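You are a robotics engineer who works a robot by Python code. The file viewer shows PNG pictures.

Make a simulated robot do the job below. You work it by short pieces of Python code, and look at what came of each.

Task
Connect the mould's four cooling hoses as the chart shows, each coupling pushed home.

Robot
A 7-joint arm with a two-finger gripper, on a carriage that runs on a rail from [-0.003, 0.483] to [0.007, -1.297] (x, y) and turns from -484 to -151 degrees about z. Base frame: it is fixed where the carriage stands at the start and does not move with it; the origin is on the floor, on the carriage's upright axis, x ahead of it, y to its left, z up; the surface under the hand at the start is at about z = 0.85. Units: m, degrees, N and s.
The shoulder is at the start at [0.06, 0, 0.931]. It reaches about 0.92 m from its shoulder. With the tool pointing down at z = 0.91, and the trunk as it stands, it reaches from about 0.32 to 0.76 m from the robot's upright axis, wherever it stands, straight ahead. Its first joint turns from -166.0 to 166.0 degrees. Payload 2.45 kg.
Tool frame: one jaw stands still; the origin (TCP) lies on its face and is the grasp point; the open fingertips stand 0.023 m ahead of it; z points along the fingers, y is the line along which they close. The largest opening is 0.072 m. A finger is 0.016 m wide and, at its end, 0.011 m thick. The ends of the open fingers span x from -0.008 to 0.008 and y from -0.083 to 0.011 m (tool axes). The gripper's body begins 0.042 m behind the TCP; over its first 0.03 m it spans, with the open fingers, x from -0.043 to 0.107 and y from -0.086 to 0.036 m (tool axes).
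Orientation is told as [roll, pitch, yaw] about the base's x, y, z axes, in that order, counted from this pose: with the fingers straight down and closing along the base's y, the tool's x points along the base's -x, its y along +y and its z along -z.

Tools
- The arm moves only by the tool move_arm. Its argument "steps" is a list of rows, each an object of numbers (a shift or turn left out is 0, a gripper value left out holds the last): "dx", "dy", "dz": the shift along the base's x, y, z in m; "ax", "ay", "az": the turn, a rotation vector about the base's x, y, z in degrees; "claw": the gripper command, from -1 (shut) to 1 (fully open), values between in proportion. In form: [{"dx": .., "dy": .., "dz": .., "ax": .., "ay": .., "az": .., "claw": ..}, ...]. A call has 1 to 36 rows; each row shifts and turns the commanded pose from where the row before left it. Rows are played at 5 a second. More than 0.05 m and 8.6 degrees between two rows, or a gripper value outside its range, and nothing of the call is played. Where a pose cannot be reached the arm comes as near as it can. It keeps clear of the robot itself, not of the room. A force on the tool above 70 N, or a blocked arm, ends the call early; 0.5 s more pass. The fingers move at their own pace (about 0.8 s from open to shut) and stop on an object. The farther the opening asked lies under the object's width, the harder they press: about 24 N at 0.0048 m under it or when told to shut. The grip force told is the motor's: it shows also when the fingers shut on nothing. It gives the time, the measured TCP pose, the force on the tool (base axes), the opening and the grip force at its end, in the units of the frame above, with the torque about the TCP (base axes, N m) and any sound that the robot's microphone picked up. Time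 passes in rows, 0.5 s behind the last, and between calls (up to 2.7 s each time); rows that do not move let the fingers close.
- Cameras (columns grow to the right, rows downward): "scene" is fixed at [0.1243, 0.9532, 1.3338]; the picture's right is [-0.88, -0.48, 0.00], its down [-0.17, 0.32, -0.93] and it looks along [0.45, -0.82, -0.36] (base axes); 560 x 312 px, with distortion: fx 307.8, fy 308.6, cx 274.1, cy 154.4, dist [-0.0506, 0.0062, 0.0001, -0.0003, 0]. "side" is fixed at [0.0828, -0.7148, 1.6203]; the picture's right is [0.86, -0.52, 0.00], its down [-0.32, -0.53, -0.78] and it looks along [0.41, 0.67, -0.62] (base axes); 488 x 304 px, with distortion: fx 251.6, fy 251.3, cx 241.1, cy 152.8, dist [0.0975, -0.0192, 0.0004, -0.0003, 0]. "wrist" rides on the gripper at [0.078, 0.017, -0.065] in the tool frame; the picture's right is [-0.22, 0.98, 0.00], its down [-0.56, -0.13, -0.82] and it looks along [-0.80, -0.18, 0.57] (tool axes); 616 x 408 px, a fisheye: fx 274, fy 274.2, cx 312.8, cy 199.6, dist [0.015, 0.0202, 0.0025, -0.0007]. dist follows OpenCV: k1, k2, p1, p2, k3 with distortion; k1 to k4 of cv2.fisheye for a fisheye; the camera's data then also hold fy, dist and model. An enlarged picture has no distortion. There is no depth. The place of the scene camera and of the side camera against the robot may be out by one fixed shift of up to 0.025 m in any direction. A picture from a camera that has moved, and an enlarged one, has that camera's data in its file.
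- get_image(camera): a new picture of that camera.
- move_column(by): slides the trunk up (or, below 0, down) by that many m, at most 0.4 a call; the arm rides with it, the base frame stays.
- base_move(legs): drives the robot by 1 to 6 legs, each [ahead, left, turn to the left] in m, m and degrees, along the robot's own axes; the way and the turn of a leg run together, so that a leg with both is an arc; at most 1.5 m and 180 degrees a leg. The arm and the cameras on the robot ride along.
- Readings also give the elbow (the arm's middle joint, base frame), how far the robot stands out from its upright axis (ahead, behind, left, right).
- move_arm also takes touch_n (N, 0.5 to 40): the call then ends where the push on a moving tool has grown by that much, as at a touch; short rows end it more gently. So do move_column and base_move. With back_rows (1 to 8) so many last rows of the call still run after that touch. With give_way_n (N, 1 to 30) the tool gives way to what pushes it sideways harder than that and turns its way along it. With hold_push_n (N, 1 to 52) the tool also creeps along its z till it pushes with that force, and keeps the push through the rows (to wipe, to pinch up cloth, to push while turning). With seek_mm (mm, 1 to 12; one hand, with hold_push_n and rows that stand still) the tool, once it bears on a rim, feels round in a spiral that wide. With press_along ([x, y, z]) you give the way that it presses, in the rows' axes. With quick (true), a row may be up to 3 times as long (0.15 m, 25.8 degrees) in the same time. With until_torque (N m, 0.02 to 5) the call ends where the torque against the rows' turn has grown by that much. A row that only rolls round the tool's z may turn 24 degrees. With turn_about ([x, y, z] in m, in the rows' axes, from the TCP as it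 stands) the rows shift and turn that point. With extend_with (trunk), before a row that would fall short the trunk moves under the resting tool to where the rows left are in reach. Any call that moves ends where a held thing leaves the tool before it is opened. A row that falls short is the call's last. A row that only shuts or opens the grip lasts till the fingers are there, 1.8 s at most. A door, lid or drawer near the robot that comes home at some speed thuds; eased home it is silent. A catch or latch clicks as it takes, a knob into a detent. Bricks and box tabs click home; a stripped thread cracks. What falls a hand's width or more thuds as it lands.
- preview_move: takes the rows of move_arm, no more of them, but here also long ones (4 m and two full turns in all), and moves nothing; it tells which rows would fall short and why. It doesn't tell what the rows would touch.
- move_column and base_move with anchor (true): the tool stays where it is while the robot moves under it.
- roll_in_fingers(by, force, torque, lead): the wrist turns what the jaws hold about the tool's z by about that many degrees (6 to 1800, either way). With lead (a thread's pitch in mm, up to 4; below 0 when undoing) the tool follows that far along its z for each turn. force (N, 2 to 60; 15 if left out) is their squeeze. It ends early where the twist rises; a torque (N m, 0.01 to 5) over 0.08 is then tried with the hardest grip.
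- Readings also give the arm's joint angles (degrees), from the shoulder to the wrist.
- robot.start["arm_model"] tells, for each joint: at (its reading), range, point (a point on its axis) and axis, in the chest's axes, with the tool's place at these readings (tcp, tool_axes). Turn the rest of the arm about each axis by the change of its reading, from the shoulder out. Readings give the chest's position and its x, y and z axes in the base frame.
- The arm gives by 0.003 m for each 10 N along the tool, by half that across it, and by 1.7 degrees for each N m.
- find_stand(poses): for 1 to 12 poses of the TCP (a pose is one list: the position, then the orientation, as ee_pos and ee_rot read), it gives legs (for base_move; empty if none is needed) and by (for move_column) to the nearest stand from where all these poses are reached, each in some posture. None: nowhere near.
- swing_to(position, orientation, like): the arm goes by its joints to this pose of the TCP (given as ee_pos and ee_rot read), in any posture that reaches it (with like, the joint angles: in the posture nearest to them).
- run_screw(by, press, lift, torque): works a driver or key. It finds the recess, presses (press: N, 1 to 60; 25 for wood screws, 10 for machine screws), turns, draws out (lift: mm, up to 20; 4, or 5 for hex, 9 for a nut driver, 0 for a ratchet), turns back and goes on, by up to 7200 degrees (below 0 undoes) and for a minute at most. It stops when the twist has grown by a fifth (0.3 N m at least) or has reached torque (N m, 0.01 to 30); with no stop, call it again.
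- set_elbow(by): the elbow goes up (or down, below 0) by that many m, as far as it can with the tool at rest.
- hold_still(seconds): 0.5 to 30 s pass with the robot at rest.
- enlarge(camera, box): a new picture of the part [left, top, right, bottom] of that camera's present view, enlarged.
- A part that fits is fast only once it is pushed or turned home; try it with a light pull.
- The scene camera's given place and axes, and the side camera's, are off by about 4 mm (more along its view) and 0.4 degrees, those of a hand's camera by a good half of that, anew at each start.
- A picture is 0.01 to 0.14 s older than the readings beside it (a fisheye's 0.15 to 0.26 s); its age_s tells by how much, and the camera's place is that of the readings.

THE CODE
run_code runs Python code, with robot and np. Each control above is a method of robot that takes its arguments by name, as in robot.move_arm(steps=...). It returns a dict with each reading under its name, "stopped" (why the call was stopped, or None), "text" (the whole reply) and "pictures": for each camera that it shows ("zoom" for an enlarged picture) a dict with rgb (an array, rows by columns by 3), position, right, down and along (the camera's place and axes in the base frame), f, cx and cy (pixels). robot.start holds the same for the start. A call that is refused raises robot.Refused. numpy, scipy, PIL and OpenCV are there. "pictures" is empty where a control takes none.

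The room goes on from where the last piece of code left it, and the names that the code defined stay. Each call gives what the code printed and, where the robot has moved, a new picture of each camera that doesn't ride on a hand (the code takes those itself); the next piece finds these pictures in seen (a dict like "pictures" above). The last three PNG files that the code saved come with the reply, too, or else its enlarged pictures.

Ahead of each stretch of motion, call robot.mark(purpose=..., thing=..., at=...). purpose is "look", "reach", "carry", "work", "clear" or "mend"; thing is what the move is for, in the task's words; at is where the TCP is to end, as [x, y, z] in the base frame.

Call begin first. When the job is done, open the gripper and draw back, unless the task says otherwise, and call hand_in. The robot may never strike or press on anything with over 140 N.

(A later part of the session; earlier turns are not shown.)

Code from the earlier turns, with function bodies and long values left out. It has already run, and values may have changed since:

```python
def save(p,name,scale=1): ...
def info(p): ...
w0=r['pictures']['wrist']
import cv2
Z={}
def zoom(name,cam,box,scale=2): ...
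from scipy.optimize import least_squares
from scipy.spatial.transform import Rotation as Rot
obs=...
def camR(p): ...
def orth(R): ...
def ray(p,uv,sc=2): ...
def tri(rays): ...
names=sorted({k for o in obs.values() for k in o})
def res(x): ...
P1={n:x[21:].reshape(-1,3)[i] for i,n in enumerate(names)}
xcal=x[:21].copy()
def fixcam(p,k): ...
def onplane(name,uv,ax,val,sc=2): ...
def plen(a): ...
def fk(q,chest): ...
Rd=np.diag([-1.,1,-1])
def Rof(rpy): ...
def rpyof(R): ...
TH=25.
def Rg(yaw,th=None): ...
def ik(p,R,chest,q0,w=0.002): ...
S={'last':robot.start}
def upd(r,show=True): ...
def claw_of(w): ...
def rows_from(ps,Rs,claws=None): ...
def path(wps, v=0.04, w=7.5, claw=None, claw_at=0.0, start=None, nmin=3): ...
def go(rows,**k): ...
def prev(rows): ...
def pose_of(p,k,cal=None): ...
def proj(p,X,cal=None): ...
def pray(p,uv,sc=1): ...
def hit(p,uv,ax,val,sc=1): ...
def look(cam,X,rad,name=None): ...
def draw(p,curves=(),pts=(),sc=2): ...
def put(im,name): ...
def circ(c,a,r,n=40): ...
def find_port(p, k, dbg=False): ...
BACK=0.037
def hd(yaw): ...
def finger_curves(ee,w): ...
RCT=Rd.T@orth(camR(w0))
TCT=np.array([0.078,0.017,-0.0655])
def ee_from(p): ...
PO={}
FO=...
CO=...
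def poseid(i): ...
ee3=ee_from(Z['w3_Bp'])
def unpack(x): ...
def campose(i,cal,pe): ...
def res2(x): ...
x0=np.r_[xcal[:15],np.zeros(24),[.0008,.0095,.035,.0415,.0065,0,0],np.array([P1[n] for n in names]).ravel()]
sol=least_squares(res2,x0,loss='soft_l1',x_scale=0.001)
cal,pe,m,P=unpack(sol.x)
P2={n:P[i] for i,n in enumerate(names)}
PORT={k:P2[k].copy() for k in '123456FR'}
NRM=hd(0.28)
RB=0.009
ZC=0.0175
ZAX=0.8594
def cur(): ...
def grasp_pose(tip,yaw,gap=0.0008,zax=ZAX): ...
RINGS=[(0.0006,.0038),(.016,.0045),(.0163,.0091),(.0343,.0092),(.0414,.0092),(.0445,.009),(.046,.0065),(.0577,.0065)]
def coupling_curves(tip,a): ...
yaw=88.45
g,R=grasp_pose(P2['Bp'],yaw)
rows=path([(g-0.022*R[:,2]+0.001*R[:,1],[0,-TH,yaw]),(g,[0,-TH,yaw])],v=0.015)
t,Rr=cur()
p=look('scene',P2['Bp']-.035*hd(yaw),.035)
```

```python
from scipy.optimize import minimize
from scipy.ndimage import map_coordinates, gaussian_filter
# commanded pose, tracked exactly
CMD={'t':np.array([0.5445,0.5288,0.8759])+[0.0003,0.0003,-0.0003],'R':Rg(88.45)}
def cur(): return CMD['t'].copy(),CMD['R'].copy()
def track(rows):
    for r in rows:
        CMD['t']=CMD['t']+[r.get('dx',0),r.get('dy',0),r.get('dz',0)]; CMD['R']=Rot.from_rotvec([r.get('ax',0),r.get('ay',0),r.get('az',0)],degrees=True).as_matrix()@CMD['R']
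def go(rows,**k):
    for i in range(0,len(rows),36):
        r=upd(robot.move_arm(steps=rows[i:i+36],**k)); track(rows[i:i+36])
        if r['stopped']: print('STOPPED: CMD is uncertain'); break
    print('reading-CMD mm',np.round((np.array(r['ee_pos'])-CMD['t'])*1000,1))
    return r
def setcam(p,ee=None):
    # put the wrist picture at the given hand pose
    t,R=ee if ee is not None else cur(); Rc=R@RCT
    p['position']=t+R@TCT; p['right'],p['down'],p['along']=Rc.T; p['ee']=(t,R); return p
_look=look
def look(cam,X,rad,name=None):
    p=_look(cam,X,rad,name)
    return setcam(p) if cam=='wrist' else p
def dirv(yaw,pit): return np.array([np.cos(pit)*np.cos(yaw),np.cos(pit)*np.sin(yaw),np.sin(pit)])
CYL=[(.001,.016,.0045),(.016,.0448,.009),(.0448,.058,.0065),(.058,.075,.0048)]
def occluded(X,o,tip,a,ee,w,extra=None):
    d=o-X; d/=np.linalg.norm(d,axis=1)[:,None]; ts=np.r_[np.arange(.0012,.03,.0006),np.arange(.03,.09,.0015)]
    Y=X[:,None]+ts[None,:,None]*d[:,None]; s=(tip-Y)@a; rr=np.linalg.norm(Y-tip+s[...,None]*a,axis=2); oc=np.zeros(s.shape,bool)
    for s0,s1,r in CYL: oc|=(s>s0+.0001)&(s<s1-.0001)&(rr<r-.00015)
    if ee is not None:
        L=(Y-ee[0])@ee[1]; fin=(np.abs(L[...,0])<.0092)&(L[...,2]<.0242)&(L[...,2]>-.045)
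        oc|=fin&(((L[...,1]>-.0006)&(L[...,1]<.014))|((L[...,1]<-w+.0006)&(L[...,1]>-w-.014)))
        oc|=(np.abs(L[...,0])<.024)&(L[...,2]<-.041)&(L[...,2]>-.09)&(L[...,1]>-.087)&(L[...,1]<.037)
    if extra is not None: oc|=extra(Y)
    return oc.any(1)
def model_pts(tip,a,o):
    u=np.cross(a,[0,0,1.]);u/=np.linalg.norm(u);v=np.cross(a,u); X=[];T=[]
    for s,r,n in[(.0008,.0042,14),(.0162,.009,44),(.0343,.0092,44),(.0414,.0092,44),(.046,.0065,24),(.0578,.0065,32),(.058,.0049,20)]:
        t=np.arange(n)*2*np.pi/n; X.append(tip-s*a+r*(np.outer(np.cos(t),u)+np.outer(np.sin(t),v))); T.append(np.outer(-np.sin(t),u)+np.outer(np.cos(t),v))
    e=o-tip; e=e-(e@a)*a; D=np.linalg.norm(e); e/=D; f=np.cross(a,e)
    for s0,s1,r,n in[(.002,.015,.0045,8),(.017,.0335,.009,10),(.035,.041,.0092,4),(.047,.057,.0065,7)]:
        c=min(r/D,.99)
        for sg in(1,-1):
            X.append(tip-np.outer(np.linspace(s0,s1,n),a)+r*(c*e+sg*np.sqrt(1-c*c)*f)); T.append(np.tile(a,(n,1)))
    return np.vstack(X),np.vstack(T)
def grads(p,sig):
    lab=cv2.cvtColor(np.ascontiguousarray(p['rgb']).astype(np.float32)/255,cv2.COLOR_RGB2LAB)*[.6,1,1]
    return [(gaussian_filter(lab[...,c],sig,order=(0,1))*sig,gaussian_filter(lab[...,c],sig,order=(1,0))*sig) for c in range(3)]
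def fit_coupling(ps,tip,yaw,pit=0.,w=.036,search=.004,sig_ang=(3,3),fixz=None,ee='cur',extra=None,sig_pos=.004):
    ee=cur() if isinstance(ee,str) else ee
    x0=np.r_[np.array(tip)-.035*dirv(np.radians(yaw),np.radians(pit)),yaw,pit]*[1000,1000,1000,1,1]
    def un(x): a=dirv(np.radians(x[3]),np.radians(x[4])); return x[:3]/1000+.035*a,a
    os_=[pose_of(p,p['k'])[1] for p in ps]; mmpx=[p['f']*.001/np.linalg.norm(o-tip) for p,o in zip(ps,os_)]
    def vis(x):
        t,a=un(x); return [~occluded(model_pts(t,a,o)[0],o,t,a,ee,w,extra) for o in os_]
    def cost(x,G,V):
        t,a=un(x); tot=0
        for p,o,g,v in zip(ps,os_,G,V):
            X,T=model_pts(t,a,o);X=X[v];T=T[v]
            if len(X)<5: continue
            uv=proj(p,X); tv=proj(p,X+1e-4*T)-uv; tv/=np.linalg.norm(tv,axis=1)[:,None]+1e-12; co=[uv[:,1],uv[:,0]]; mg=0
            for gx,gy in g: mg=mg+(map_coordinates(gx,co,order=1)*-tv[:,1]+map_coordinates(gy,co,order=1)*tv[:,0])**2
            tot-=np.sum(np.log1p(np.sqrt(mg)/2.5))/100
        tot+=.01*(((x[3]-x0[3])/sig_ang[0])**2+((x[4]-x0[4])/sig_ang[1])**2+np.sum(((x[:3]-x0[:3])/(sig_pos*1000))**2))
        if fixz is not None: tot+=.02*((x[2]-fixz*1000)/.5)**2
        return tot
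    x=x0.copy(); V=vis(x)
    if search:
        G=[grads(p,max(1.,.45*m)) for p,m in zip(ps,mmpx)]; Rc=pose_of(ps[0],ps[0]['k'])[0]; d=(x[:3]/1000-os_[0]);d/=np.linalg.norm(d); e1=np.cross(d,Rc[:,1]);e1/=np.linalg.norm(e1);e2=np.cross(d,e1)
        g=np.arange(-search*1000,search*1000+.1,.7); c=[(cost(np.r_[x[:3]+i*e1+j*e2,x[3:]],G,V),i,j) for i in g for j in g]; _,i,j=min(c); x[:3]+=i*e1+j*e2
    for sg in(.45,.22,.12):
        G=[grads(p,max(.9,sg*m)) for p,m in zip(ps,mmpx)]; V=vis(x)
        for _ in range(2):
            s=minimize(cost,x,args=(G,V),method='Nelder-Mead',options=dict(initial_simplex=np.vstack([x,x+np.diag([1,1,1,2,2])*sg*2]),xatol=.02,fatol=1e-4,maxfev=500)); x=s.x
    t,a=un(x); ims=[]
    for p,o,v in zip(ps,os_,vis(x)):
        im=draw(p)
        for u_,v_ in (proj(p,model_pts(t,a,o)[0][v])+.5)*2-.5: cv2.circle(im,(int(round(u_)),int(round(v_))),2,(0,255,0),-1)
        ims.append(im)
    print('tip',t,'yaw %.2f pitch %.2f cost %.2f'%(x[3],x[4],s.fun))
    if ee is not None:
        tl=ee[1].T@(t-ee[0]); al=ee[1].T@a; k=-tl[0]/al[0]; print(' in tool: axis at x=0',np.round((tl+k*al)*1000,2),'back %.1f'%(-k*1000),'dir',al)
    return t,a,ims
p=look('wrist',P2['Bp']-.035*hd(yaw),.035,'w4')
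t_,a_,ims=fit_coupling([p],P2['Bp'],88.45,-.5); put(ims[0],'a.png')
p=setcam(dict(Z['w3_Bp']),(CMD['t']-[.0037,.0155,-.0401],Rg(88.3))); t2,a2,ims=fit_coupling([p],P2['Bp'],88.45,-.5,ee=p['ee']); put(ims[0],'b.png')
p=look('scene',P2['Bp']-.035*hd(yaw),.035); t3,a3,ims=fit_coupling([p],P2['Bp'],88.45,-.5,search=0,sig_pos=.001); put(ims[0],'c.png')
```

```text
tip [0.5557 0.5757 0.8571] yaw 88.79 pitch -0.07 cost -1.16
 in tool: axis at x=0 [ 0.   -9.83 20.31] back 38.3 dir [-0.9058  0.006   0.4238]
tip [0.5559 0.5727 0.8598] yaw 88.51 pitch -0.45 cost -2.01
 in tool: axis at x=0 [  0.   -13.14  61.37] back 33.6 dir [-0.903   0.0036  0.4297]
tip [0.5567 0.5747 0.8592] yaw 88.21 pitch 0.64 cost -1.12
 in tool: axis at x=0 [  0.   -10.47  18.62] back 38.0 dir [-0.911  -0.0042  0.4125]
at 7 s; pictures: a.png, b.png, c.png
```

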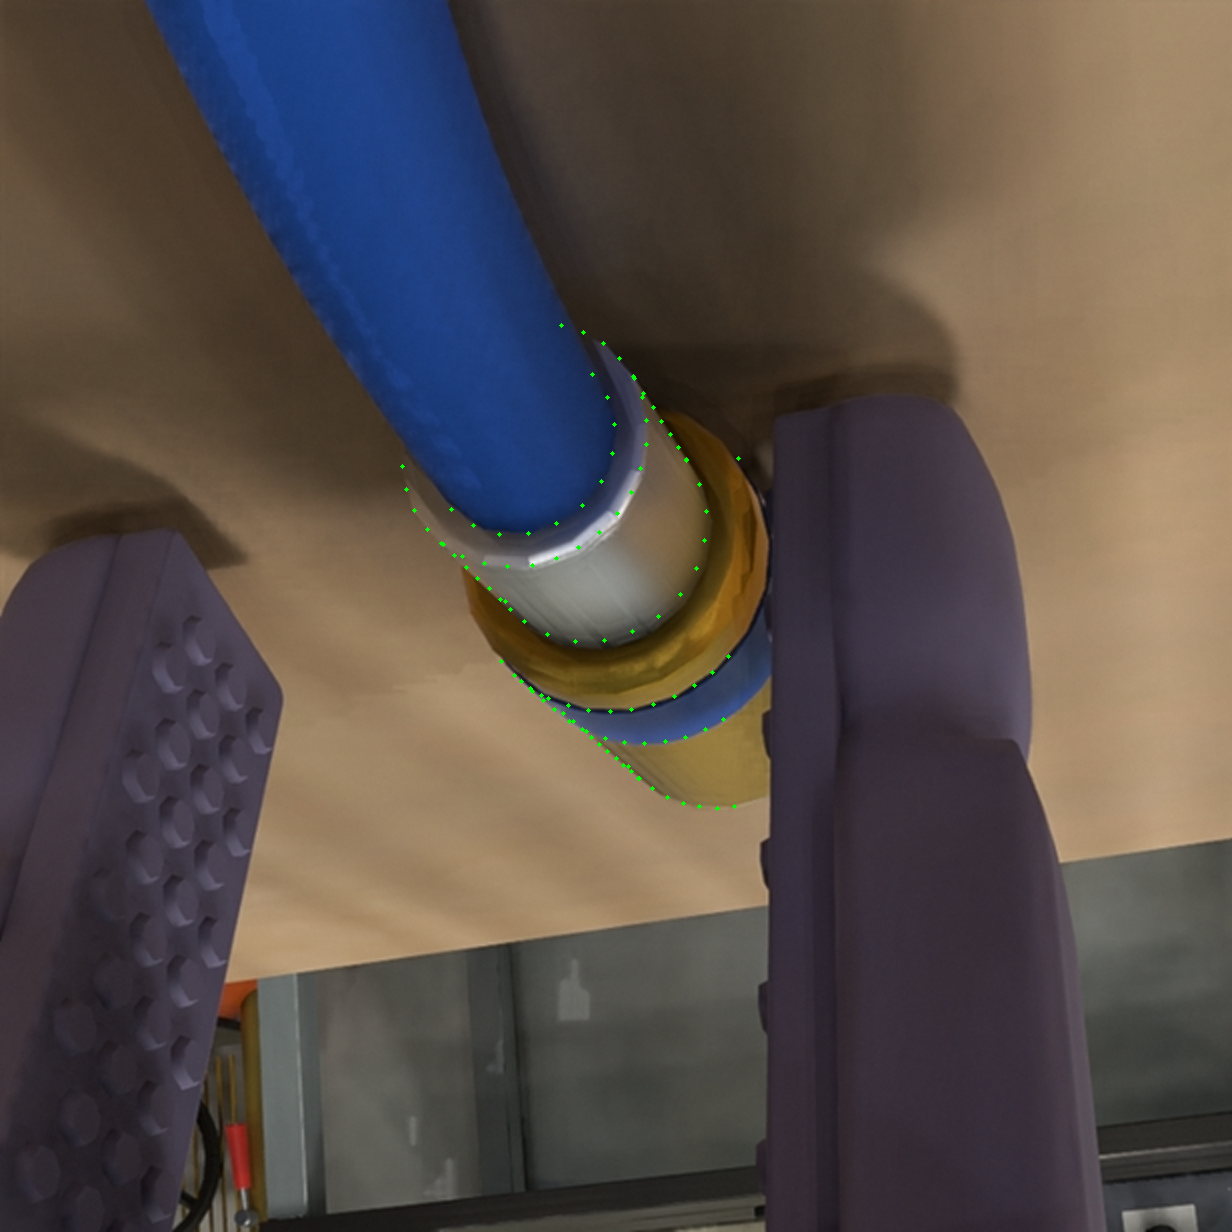

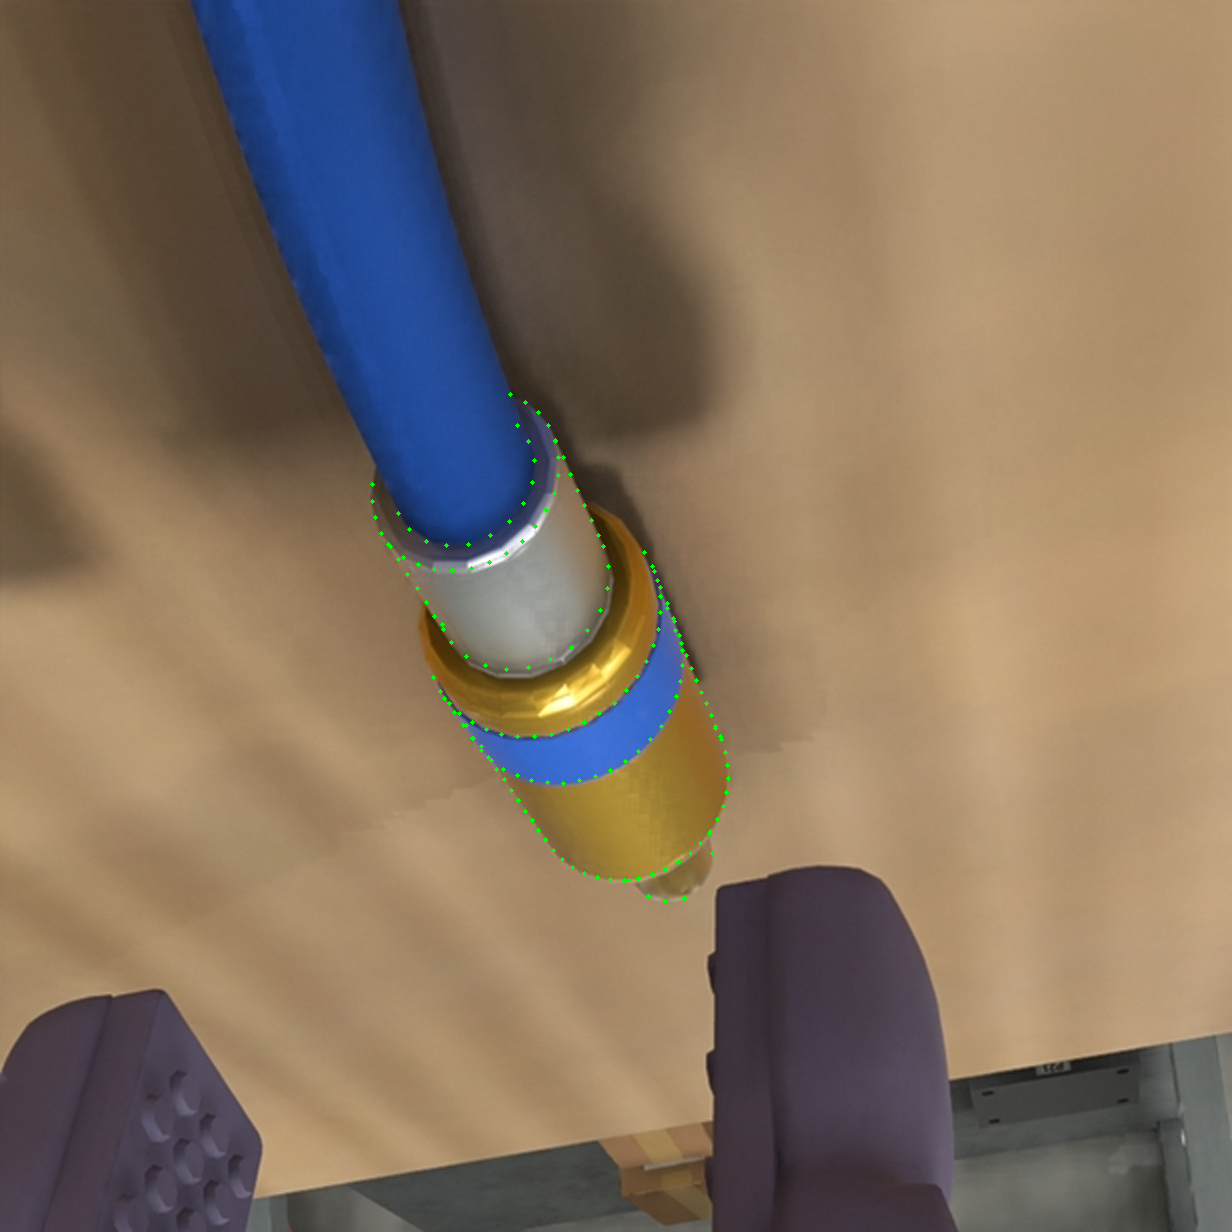

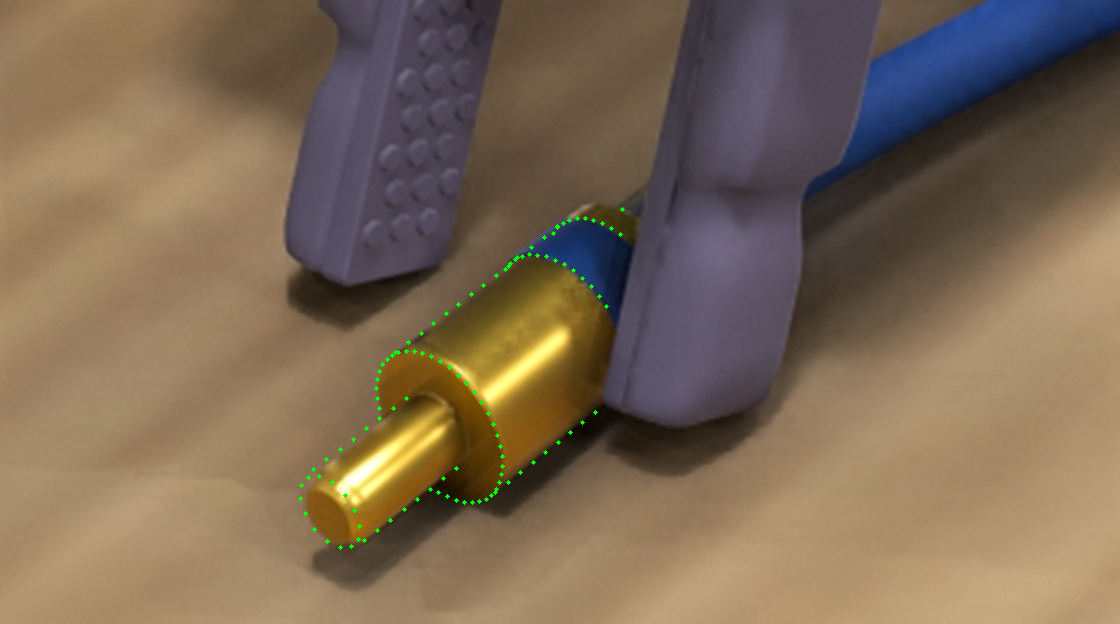

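```python
t,R=cur()
for n,v,uv in[('fB',(-.0078,.0008,.023),(604,401)),('mB',(-.0078,-.0368,.023),(347,285)),('mA',(.0078,-.0368,.023),(441,264))]:
    X=t+R@np.array(v); print(n,(proj(p,X)[0]+.5)*2,uv, (hit(p,uv,0,X[0],2)-X)*1000,(hit(p,uv,1,X[1],2)-X)*1000)
q=Z['s3b']; t3_=CMD['t']-[.0037,.0155,-.0401]
for n,v,uv in[('fB',(-.0078,.0008,.023),(646,491)),('mB',(-.0078,-.0368,.023),(342,367)),('mA',(.0078,-.0368,.023),(453,351))]:
    X=t3_+Rg(88.3)@np.array(v); print(n,(proj(q,X)[0]+.5)*2,uv, (hit(q,uv,0,X[0],2)-X)*1000,(hit(q,uv,1,X[1],2)-X)*1000)
print(fk(np.array([-14.5, 38.8, 26.0, 88.4, -5.9, 47.9, -72.1]),np.array([-.001,.149,.93]))[0],fk(np.array(S['last']['joint angles']),np.array([-.001,.149,.93]))[0],S['last']['chest position'])
pw=look('wrist',PORT['F'],.03,'w4_F'); find_port(pw,'F',True)
pw=setcam(dict(Z['w3_F']),(t3_,Rg(88.3))); find_port(pw,'F',True)
pw=look('wrist',P2['Rp']-.035*hd(84.5),.035); _=fit_coupling([pw],P2['Rp'],84.5,-.5); put(_[2][0],'a.png')
pw=setcam(dict(Z['w3_Rp']),(t3_,Rg(88.3))); _=fit_coupling([pw],P2['Rp'],84.5,-.5,ee=pw['ee']); put(_[2][0],'b.png')
```

```text
fB [607.5462 399.5851] (604, 401) [0.     0.5216 0.1914] [ 0.5386  0.     -0.3949]
mB [349.4875 283.8803] (347, 285) [0.     0.3606 0.1028] [ 0.4046  0.     -0.3014]
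mA [450.0606 260.9277] (441, 264) [0.     1.3457 0.517 ] [ 1.4613  0.     -0.964 ]
fB [657.5198 486.4537] (646, 491) [0.     1.478  0.4603] [ 1.4604  0.     -1.0014]
mB [352.3396 361.2832] (342, 367) [0.     1.3215 0.1946] [ 1.4196  0.     -1.1092]
mA [468.7441 342.9589] (453, 351) [0.     2.0779 0.3882] [ 2.1616  0.     -1.6296]
[0.5415 0.5135 0.9152] [0.5451 0.5282 0.8739] [-0.0004, 0.1492, 0.9307]
F [-0.01  2.89 -7.75] 9.6 20.2
F [ 0.   -0.91  0.45] 20.8 20.9
tip [0.4459 0.5694 0.8563] yaw 85.15 pitch -0.55 cost -1.78
 in tool: axis at x=0 [  0.   101.65  20.99] back 28.8 dir [-0.9007 -0.0576  0.4306]
tip [0.4459 0.5666 0.8591] yaw 84.87 pitch -0.55 cost -1.83
 in tool: axis at x=0 [ 0.   98.14 62.15] back 24.0 dir [-0.9006 -0.0598  0.4306]
at 7 s; pictures: a.png, b.png
```

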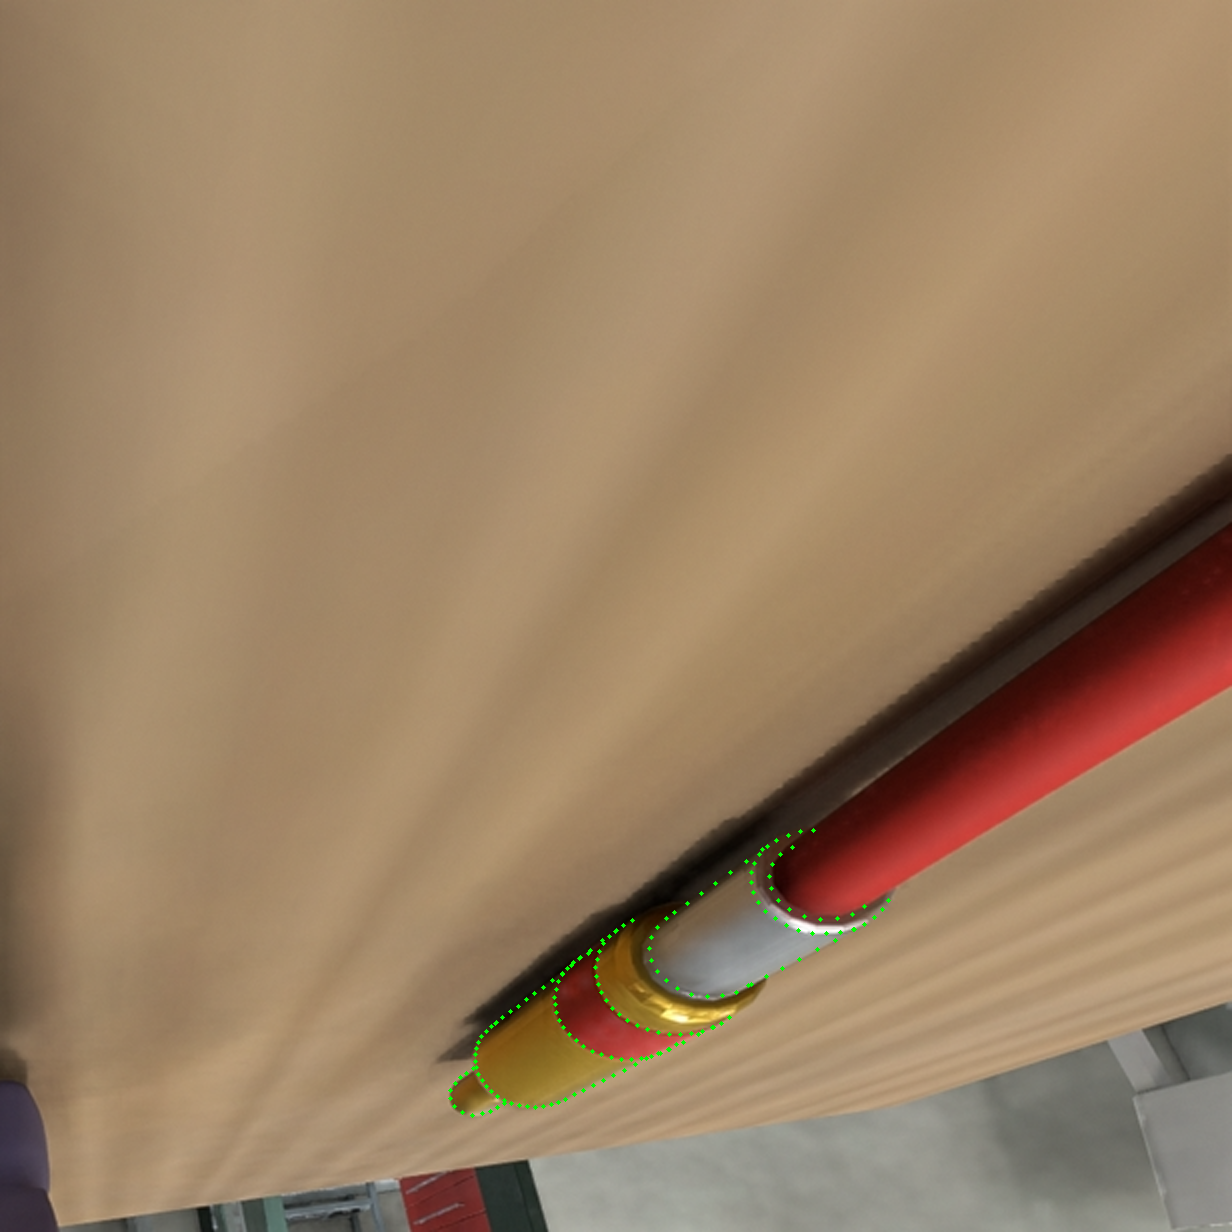

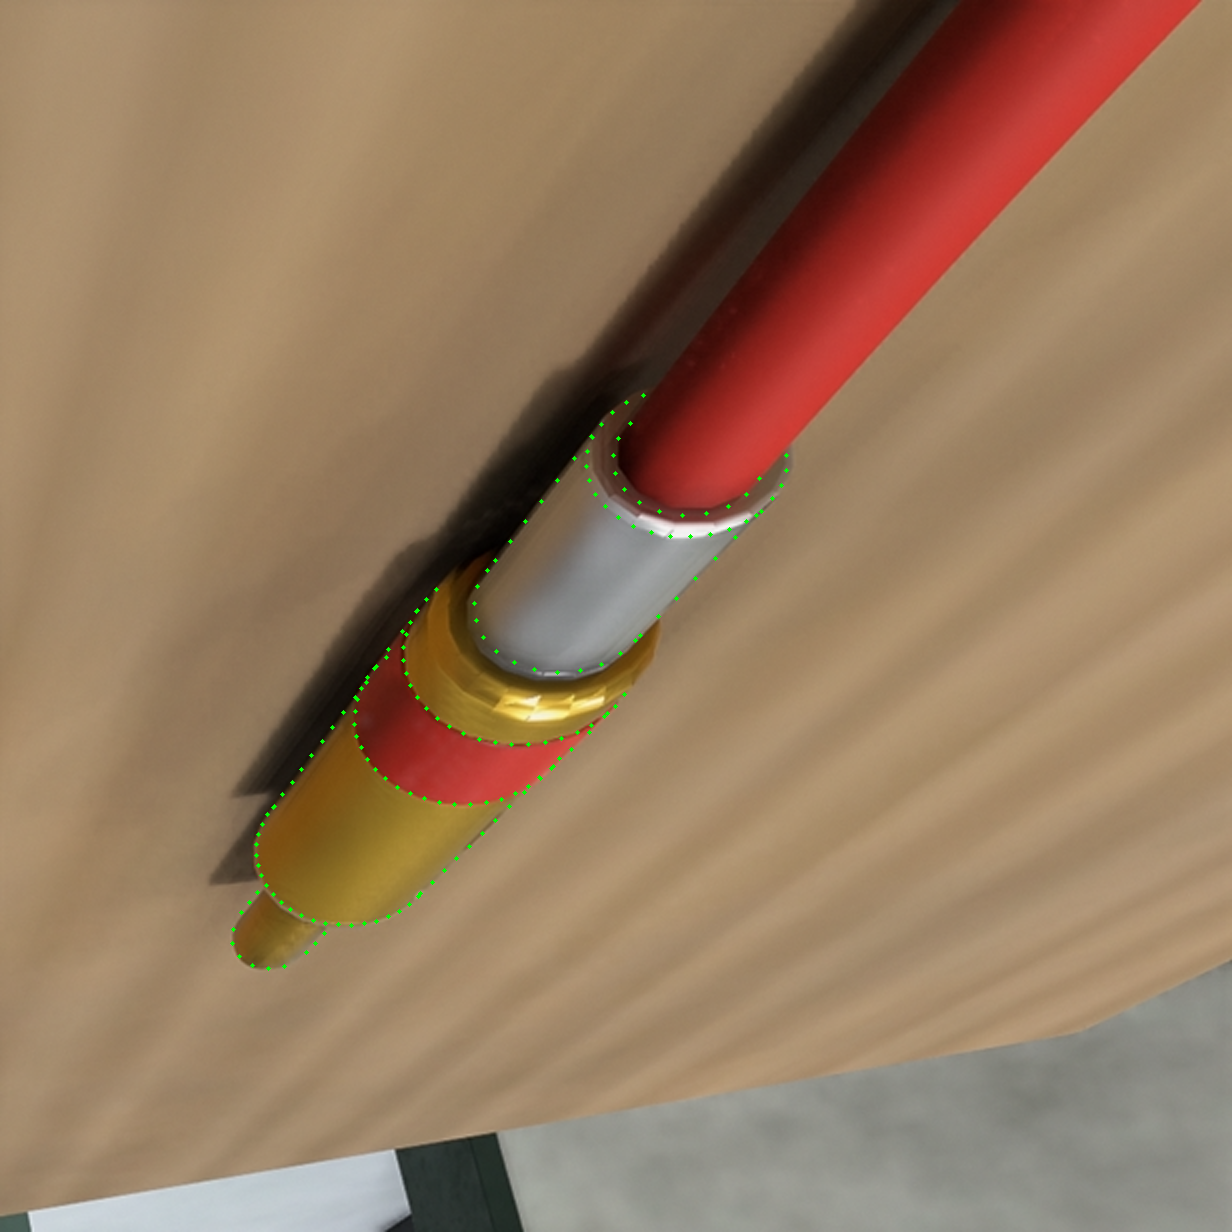

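```python
print(pw['age_s'],Z['w4']['age_s'])
r=upd(robot.hold_still(seconds=0.5))
p=look('wrist',P2['Bp']-.035*hd(yaw),.035,'w4'); print(p['age_s'])
t_,a_,ims=fit_coupling([p],P2['Bp'],88.45,-.5); put(ims[0],'a.png')
pw=look('wrist',P2['Rp']-.035*hd(84.5),.035,'w4_Rp'); _=fit_coupling([pw],P2['Rp'],84.5,-.5)
```

```text
0.193 0.225
{'stopped': None, 'time_s': 7.7, 'ee_pos': [0.5447, 0.5275, 0.8753], 'ee_rot': [0.2, -24.9, 88.3], 'wrist_force': [-0.9, 0.6, 0.0], 'moment': [-0.01, -0.01, -0.03], 'opening': 0.036, 'gripper_force': 0.0, 'joint angles': [-16.4, 43.2, 25.2, 88.0, -5.6, 43.1, -70.4]}
  >> ['mean force: [-0.34, 0.47, 0.05]']
0.201
tip [0.5551 0.5742 0.8595] yaw 88.78 pitch -0.11 cost -1.09
 in tool: axis at x=0 [ 0.   -9.32 17.64] back 37.9 dir [-0.9055  0.0057  0.4243]
tip [0.4437 0.5705 0.8583] yaw 84.38 pitch 0.04 cost -1.84
 in tool: axis at x=0 [  0.   104.31  19.09] back 30.6 dir [-0.9043 -0.071   0.421 ]
at 8 s; pictures: scene, side, a.png
```

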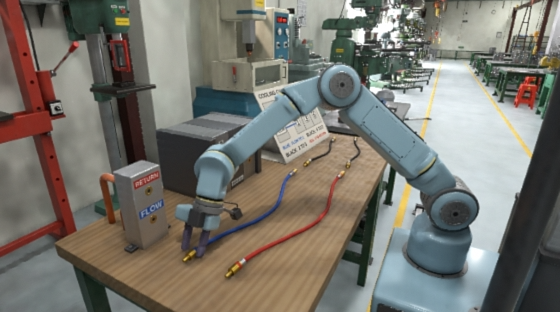

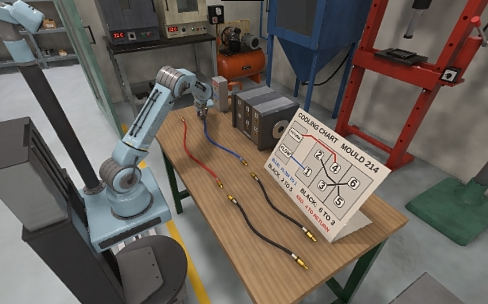

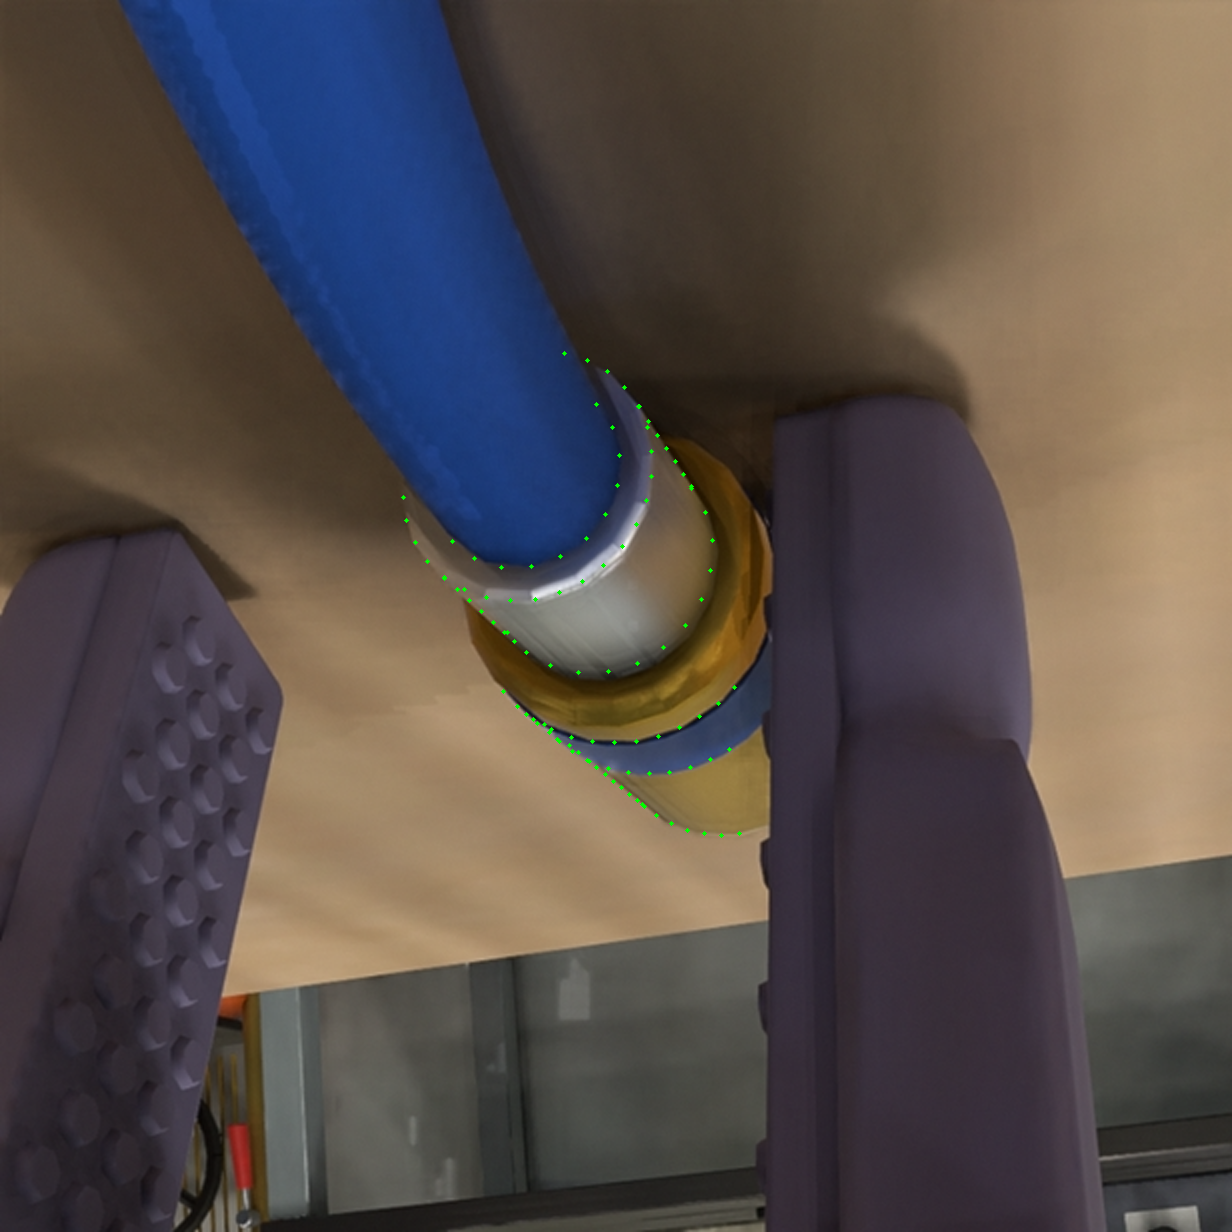

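```python
ZERO={}
def zrows(n): return [dict(dx=0.) for _ in range(n)]
r=go([dict(claw=-1)])
GT=np.array([0,-RB,.0176])+.0379*np.array([-np.cos(np.radians(TH)),0,np.sin(np.radians(TH))])   # tip in the tool frame
AT=np.array([-np.cos(np.radians(TH)),0,np.sin(np.radians(TH))])
def inhand(show='a.png',search=.002):
    t,R=cur(); tip=t+R@GT; a=R@AT
    p=look('wrist',tip-.035*a,.035)
    tp,ap,ims=fit_coupling([p],tip,np.degrees(np.arctan2(a[1],a[0])),np.degrees(np.arcsin(a[2])),w=.017,search=search,sig_ang=(3,5))
    if show: put(ims[0][200:1000,200:1000],show)
    return R.T@(tp-t),R.T@ap
gt,at=inhand(); print(gt,GT)
```

```text
{'stopped': None, 'time_s': 8.5, 'ee_pos': [0.5447, 0.5275, 0.8752], 'ee_rot': [0.2, -24.9, 88.3], 'wrist_force': [-0.7, 0.5, 0.2], 'moment': [0.05, -0.03, -0.01], 'opening': 0.0169, 'gripper_force': 24.3, 'joint angles': [-16.4, 43.2, 25.2, 88.0, -5.6, 43.1, -70.4]}
  >> ['mean force: [-0.14, 0.18, -0.29]']
reading-CMD mm [-0.1 -1.6 -0.4]
tip [0.5544 0.574  0.8597] yaw 88.49 pitch -0.04 cost -1.10
 in tool: axis at x=0 [ 0.   -8.41 17.49] back 37.7 dir [-0.906   0.0008  0.4233]
[-0.0342 -0.0084  0.0335] [-0.0343 -0.009   0.0336]
at 9 s; pictures: scene, side, a.png
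```

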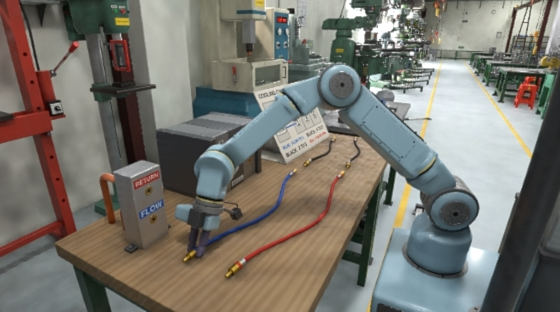

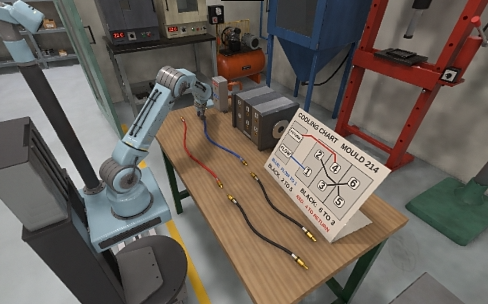

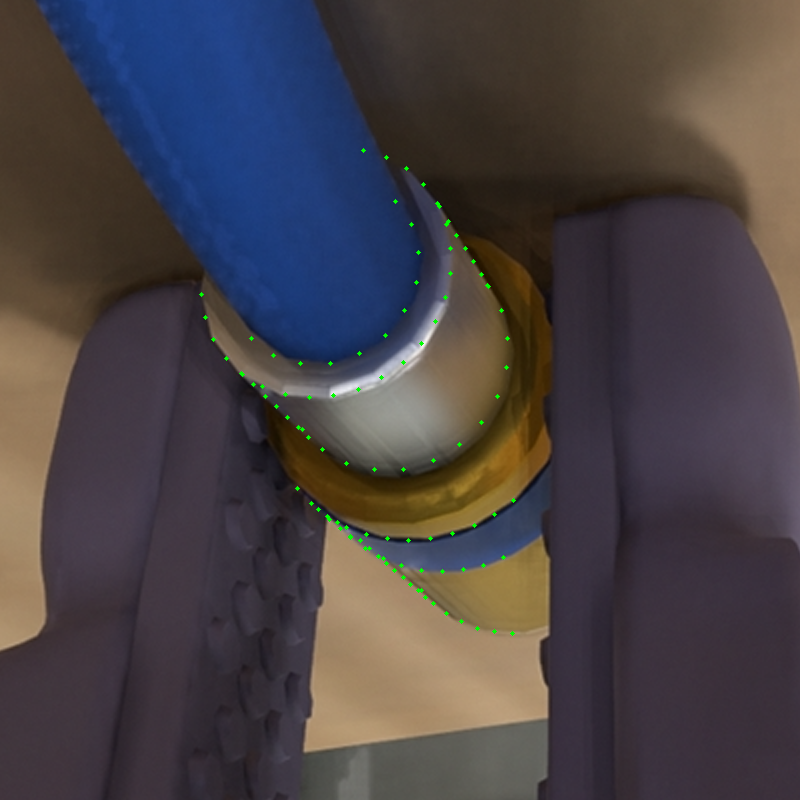

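```python
GT,AT=gt,at
YP=0.28
def port_pose(k,dist,gt=None): return PORT[k]-dist*NRM-Rg(YP)@(GT if gt is None else gt)
t,R=cur(); pre=port_pose('F',0.015); print(pre,port_pose('F',-.016))
rows=path([(t+[0,0.003,.025],[0,-TH,84]),([.560,.552,.928],[0,-TH,42]),(pre-[.018,0,0],[0,-TH,5]),(pre,[0,-TH,YP])],v=0.03,w=7)+zrows(2); prev(rows)
robot.mark(purpose='carry',thing='blue hose coupling to FLOW',at=pre.tolist())
r=go(rows)
gt,at=inhand()
t,R=cur()
ps=look('scene',PORT['F']-.025*NRM,.04); pd=look('side',PORT['F']-.025*NRM,.05)
cv=coupling_curves(t+R@gt,R@at); cv=[cv[0],cv[2],circ(PORT['F'],NRM,.0105)]
put(draw(ps,cv),'b.png'); put(draw(pd,cv),'c.png')
```

```text
[0.6081 0.5553 0.9312] [0.6391 0.5554 0.9312]
17 every row is in reach
{'stopped': 'stopped in row 7: the held thing left the tool; the commanded pose is now the measured one', 'time_s': 10.3, 'ee_pos': [0.5509, 0.5468, 0.9235], 'ee_rot': [0.3, -25.0, 57.4], 'wrist_force': [-0.2, 0.1, 0.5], 'moment': [-0.05, -0.08, -0.02], 'opening': 0.0, 'gripper_force': 19.1, 'joint angles': [-30.9, 36.5, 8.6, 87.4, -3.2, 38.6, -35.5]}
  >> ['stopped in row 7: the held thing left the tool; the commanded pose is now the measured one']
STOPPED: CMD is uncertain
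reading-CMD mm [-57.2  -8.5  -7.7]
tip [0.6538 0.5461 0.913 ] yaw 0.50 pitch -3.67 cost -0.11
 in tool: axis at x=0 [ 0.   -9.54 17.44] back 38.3 dir [-0.8774  0.0037  0.4798]
at 10 s; pictures: scene, side, a.png, b.png, c.png
```

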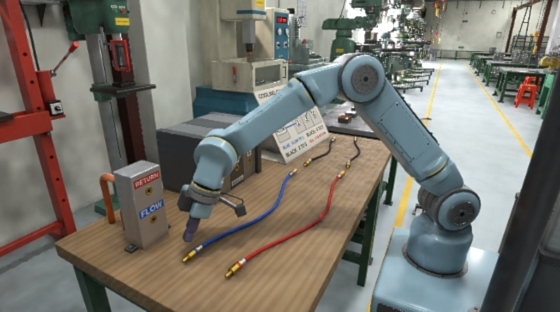

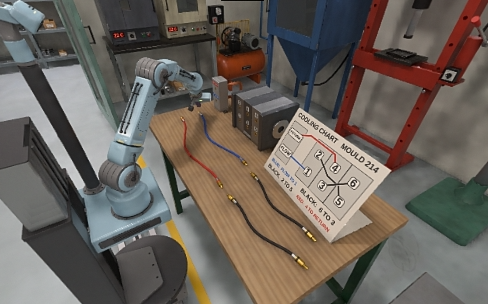

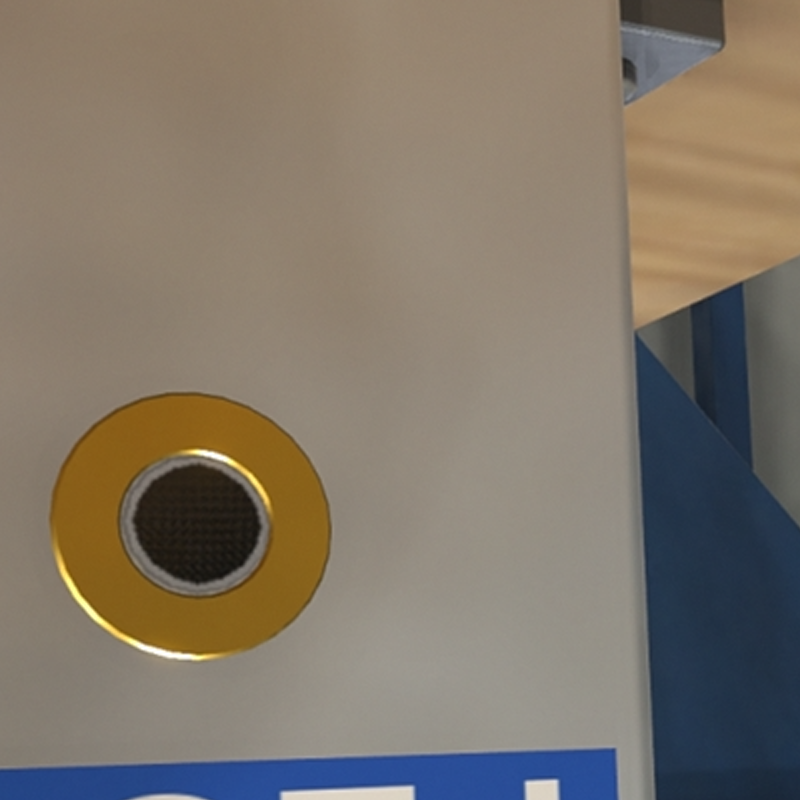

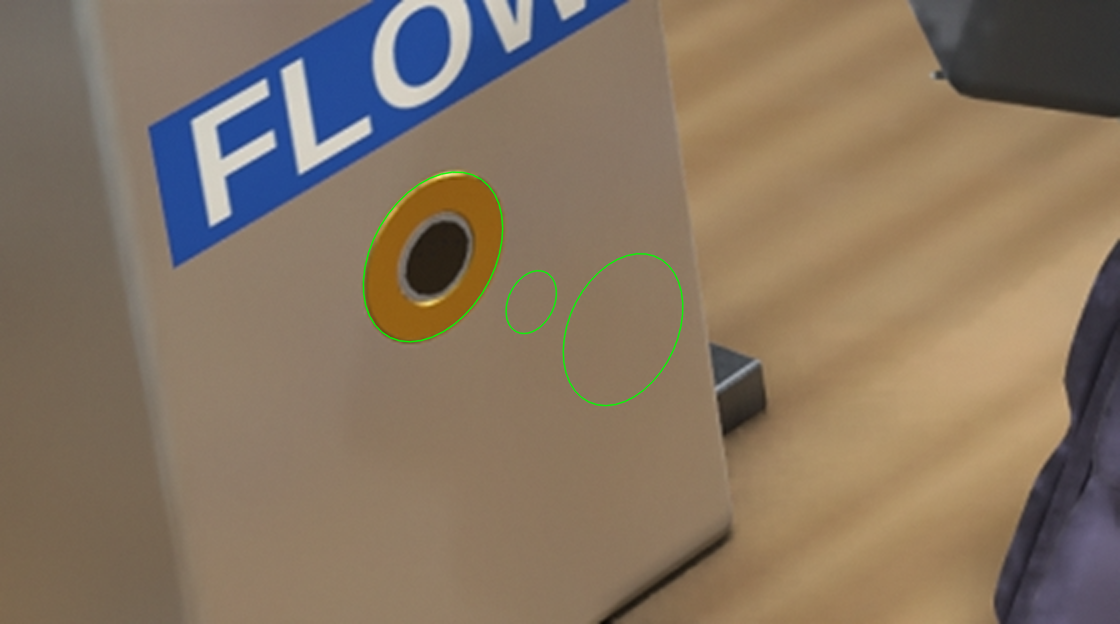

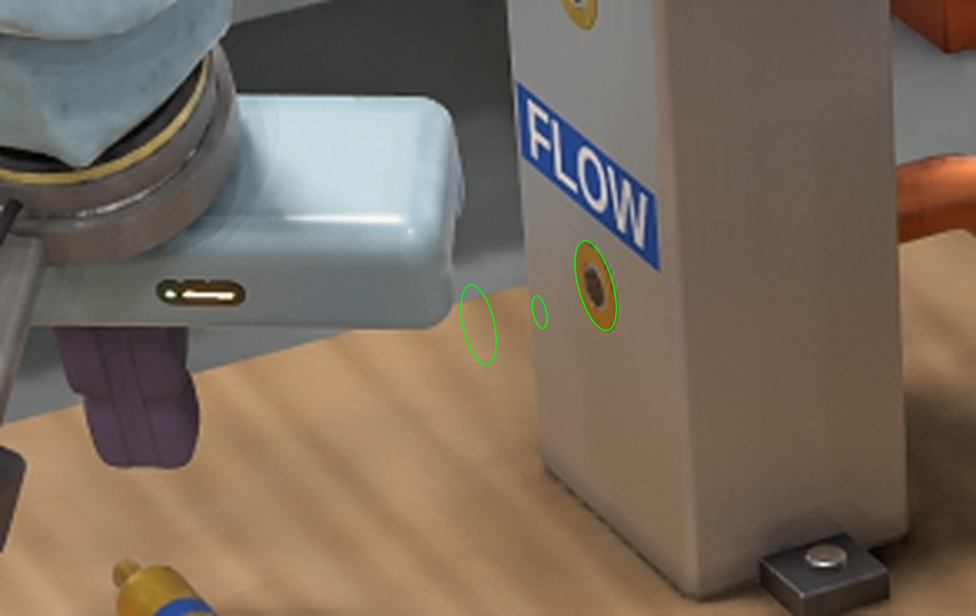

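```python
def resync():
    r=S['last']; p=robot.get_image(camera='wrist')['pictures']['wrist']; t,R=ee_from(p); R2=Rof(r['ee_rot'])
    CMD['t']=(t+np.array(r['ee_pos']))/2; CMD['R']=orth(R+R2); print('resync',CMD['t'],rpyof(CMD['R']))
resync()
ps=look('scene',P2['Bp']-.035*hd(88),.045); pd=look('side',P2['Bp']-.035*hd(88),.05); pw=look('wrist',P2['Bp']-.035*hd(88),.05)
cv=coupling_curves(P2['Bp'],hd(88.45))
put(draw(ps,cv),'a.png'); put(draw(pd,cv),'b.png'); put(draw(pw,cv),'c.png')
print(S['last']['text'])
```

```text
resync [0.5513 0.5478 0.9228] [  0.24   -24.9808  57.4724]
time_s: 10.3
ee_pos: [0.5509, 0.5468, 0.9235]
ee_rot: [0.3, -25.0, 57.4]
wrist_force: [-0.2, 0.1, 0.5]
moment: [-0.05, -0.08, -0.02]
opening: 0.0
gripper_force: 19.1
joint angles: [-30.9, 36.5, 8.6, 87.4, -3.2, 38.6, -35.5]
elbow: [0.288, 0.2925, 1.2342]
joints allow a turn about the tool's z of: [270.0, -170.0]
trunk travel left (down, up): [-0.414, 0.176]
robot x, y, heading: [-0.0026, 0.1489, 0.1]
stands out: [0.62, 0.228, 0.545, 1.656]
chest position: [-0.0011, 0.15, 0.9319]
chest axes: [[1.0, 0.0, 0.0005], [0.0, 1.0, -0.0005], [-0.0005, 0.0005, 1.0]]
stopped in row 7: the held thing left the tool; the commanded pose is now the measured one
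at 10 s; pictures: a.png, b.png, c.png
```

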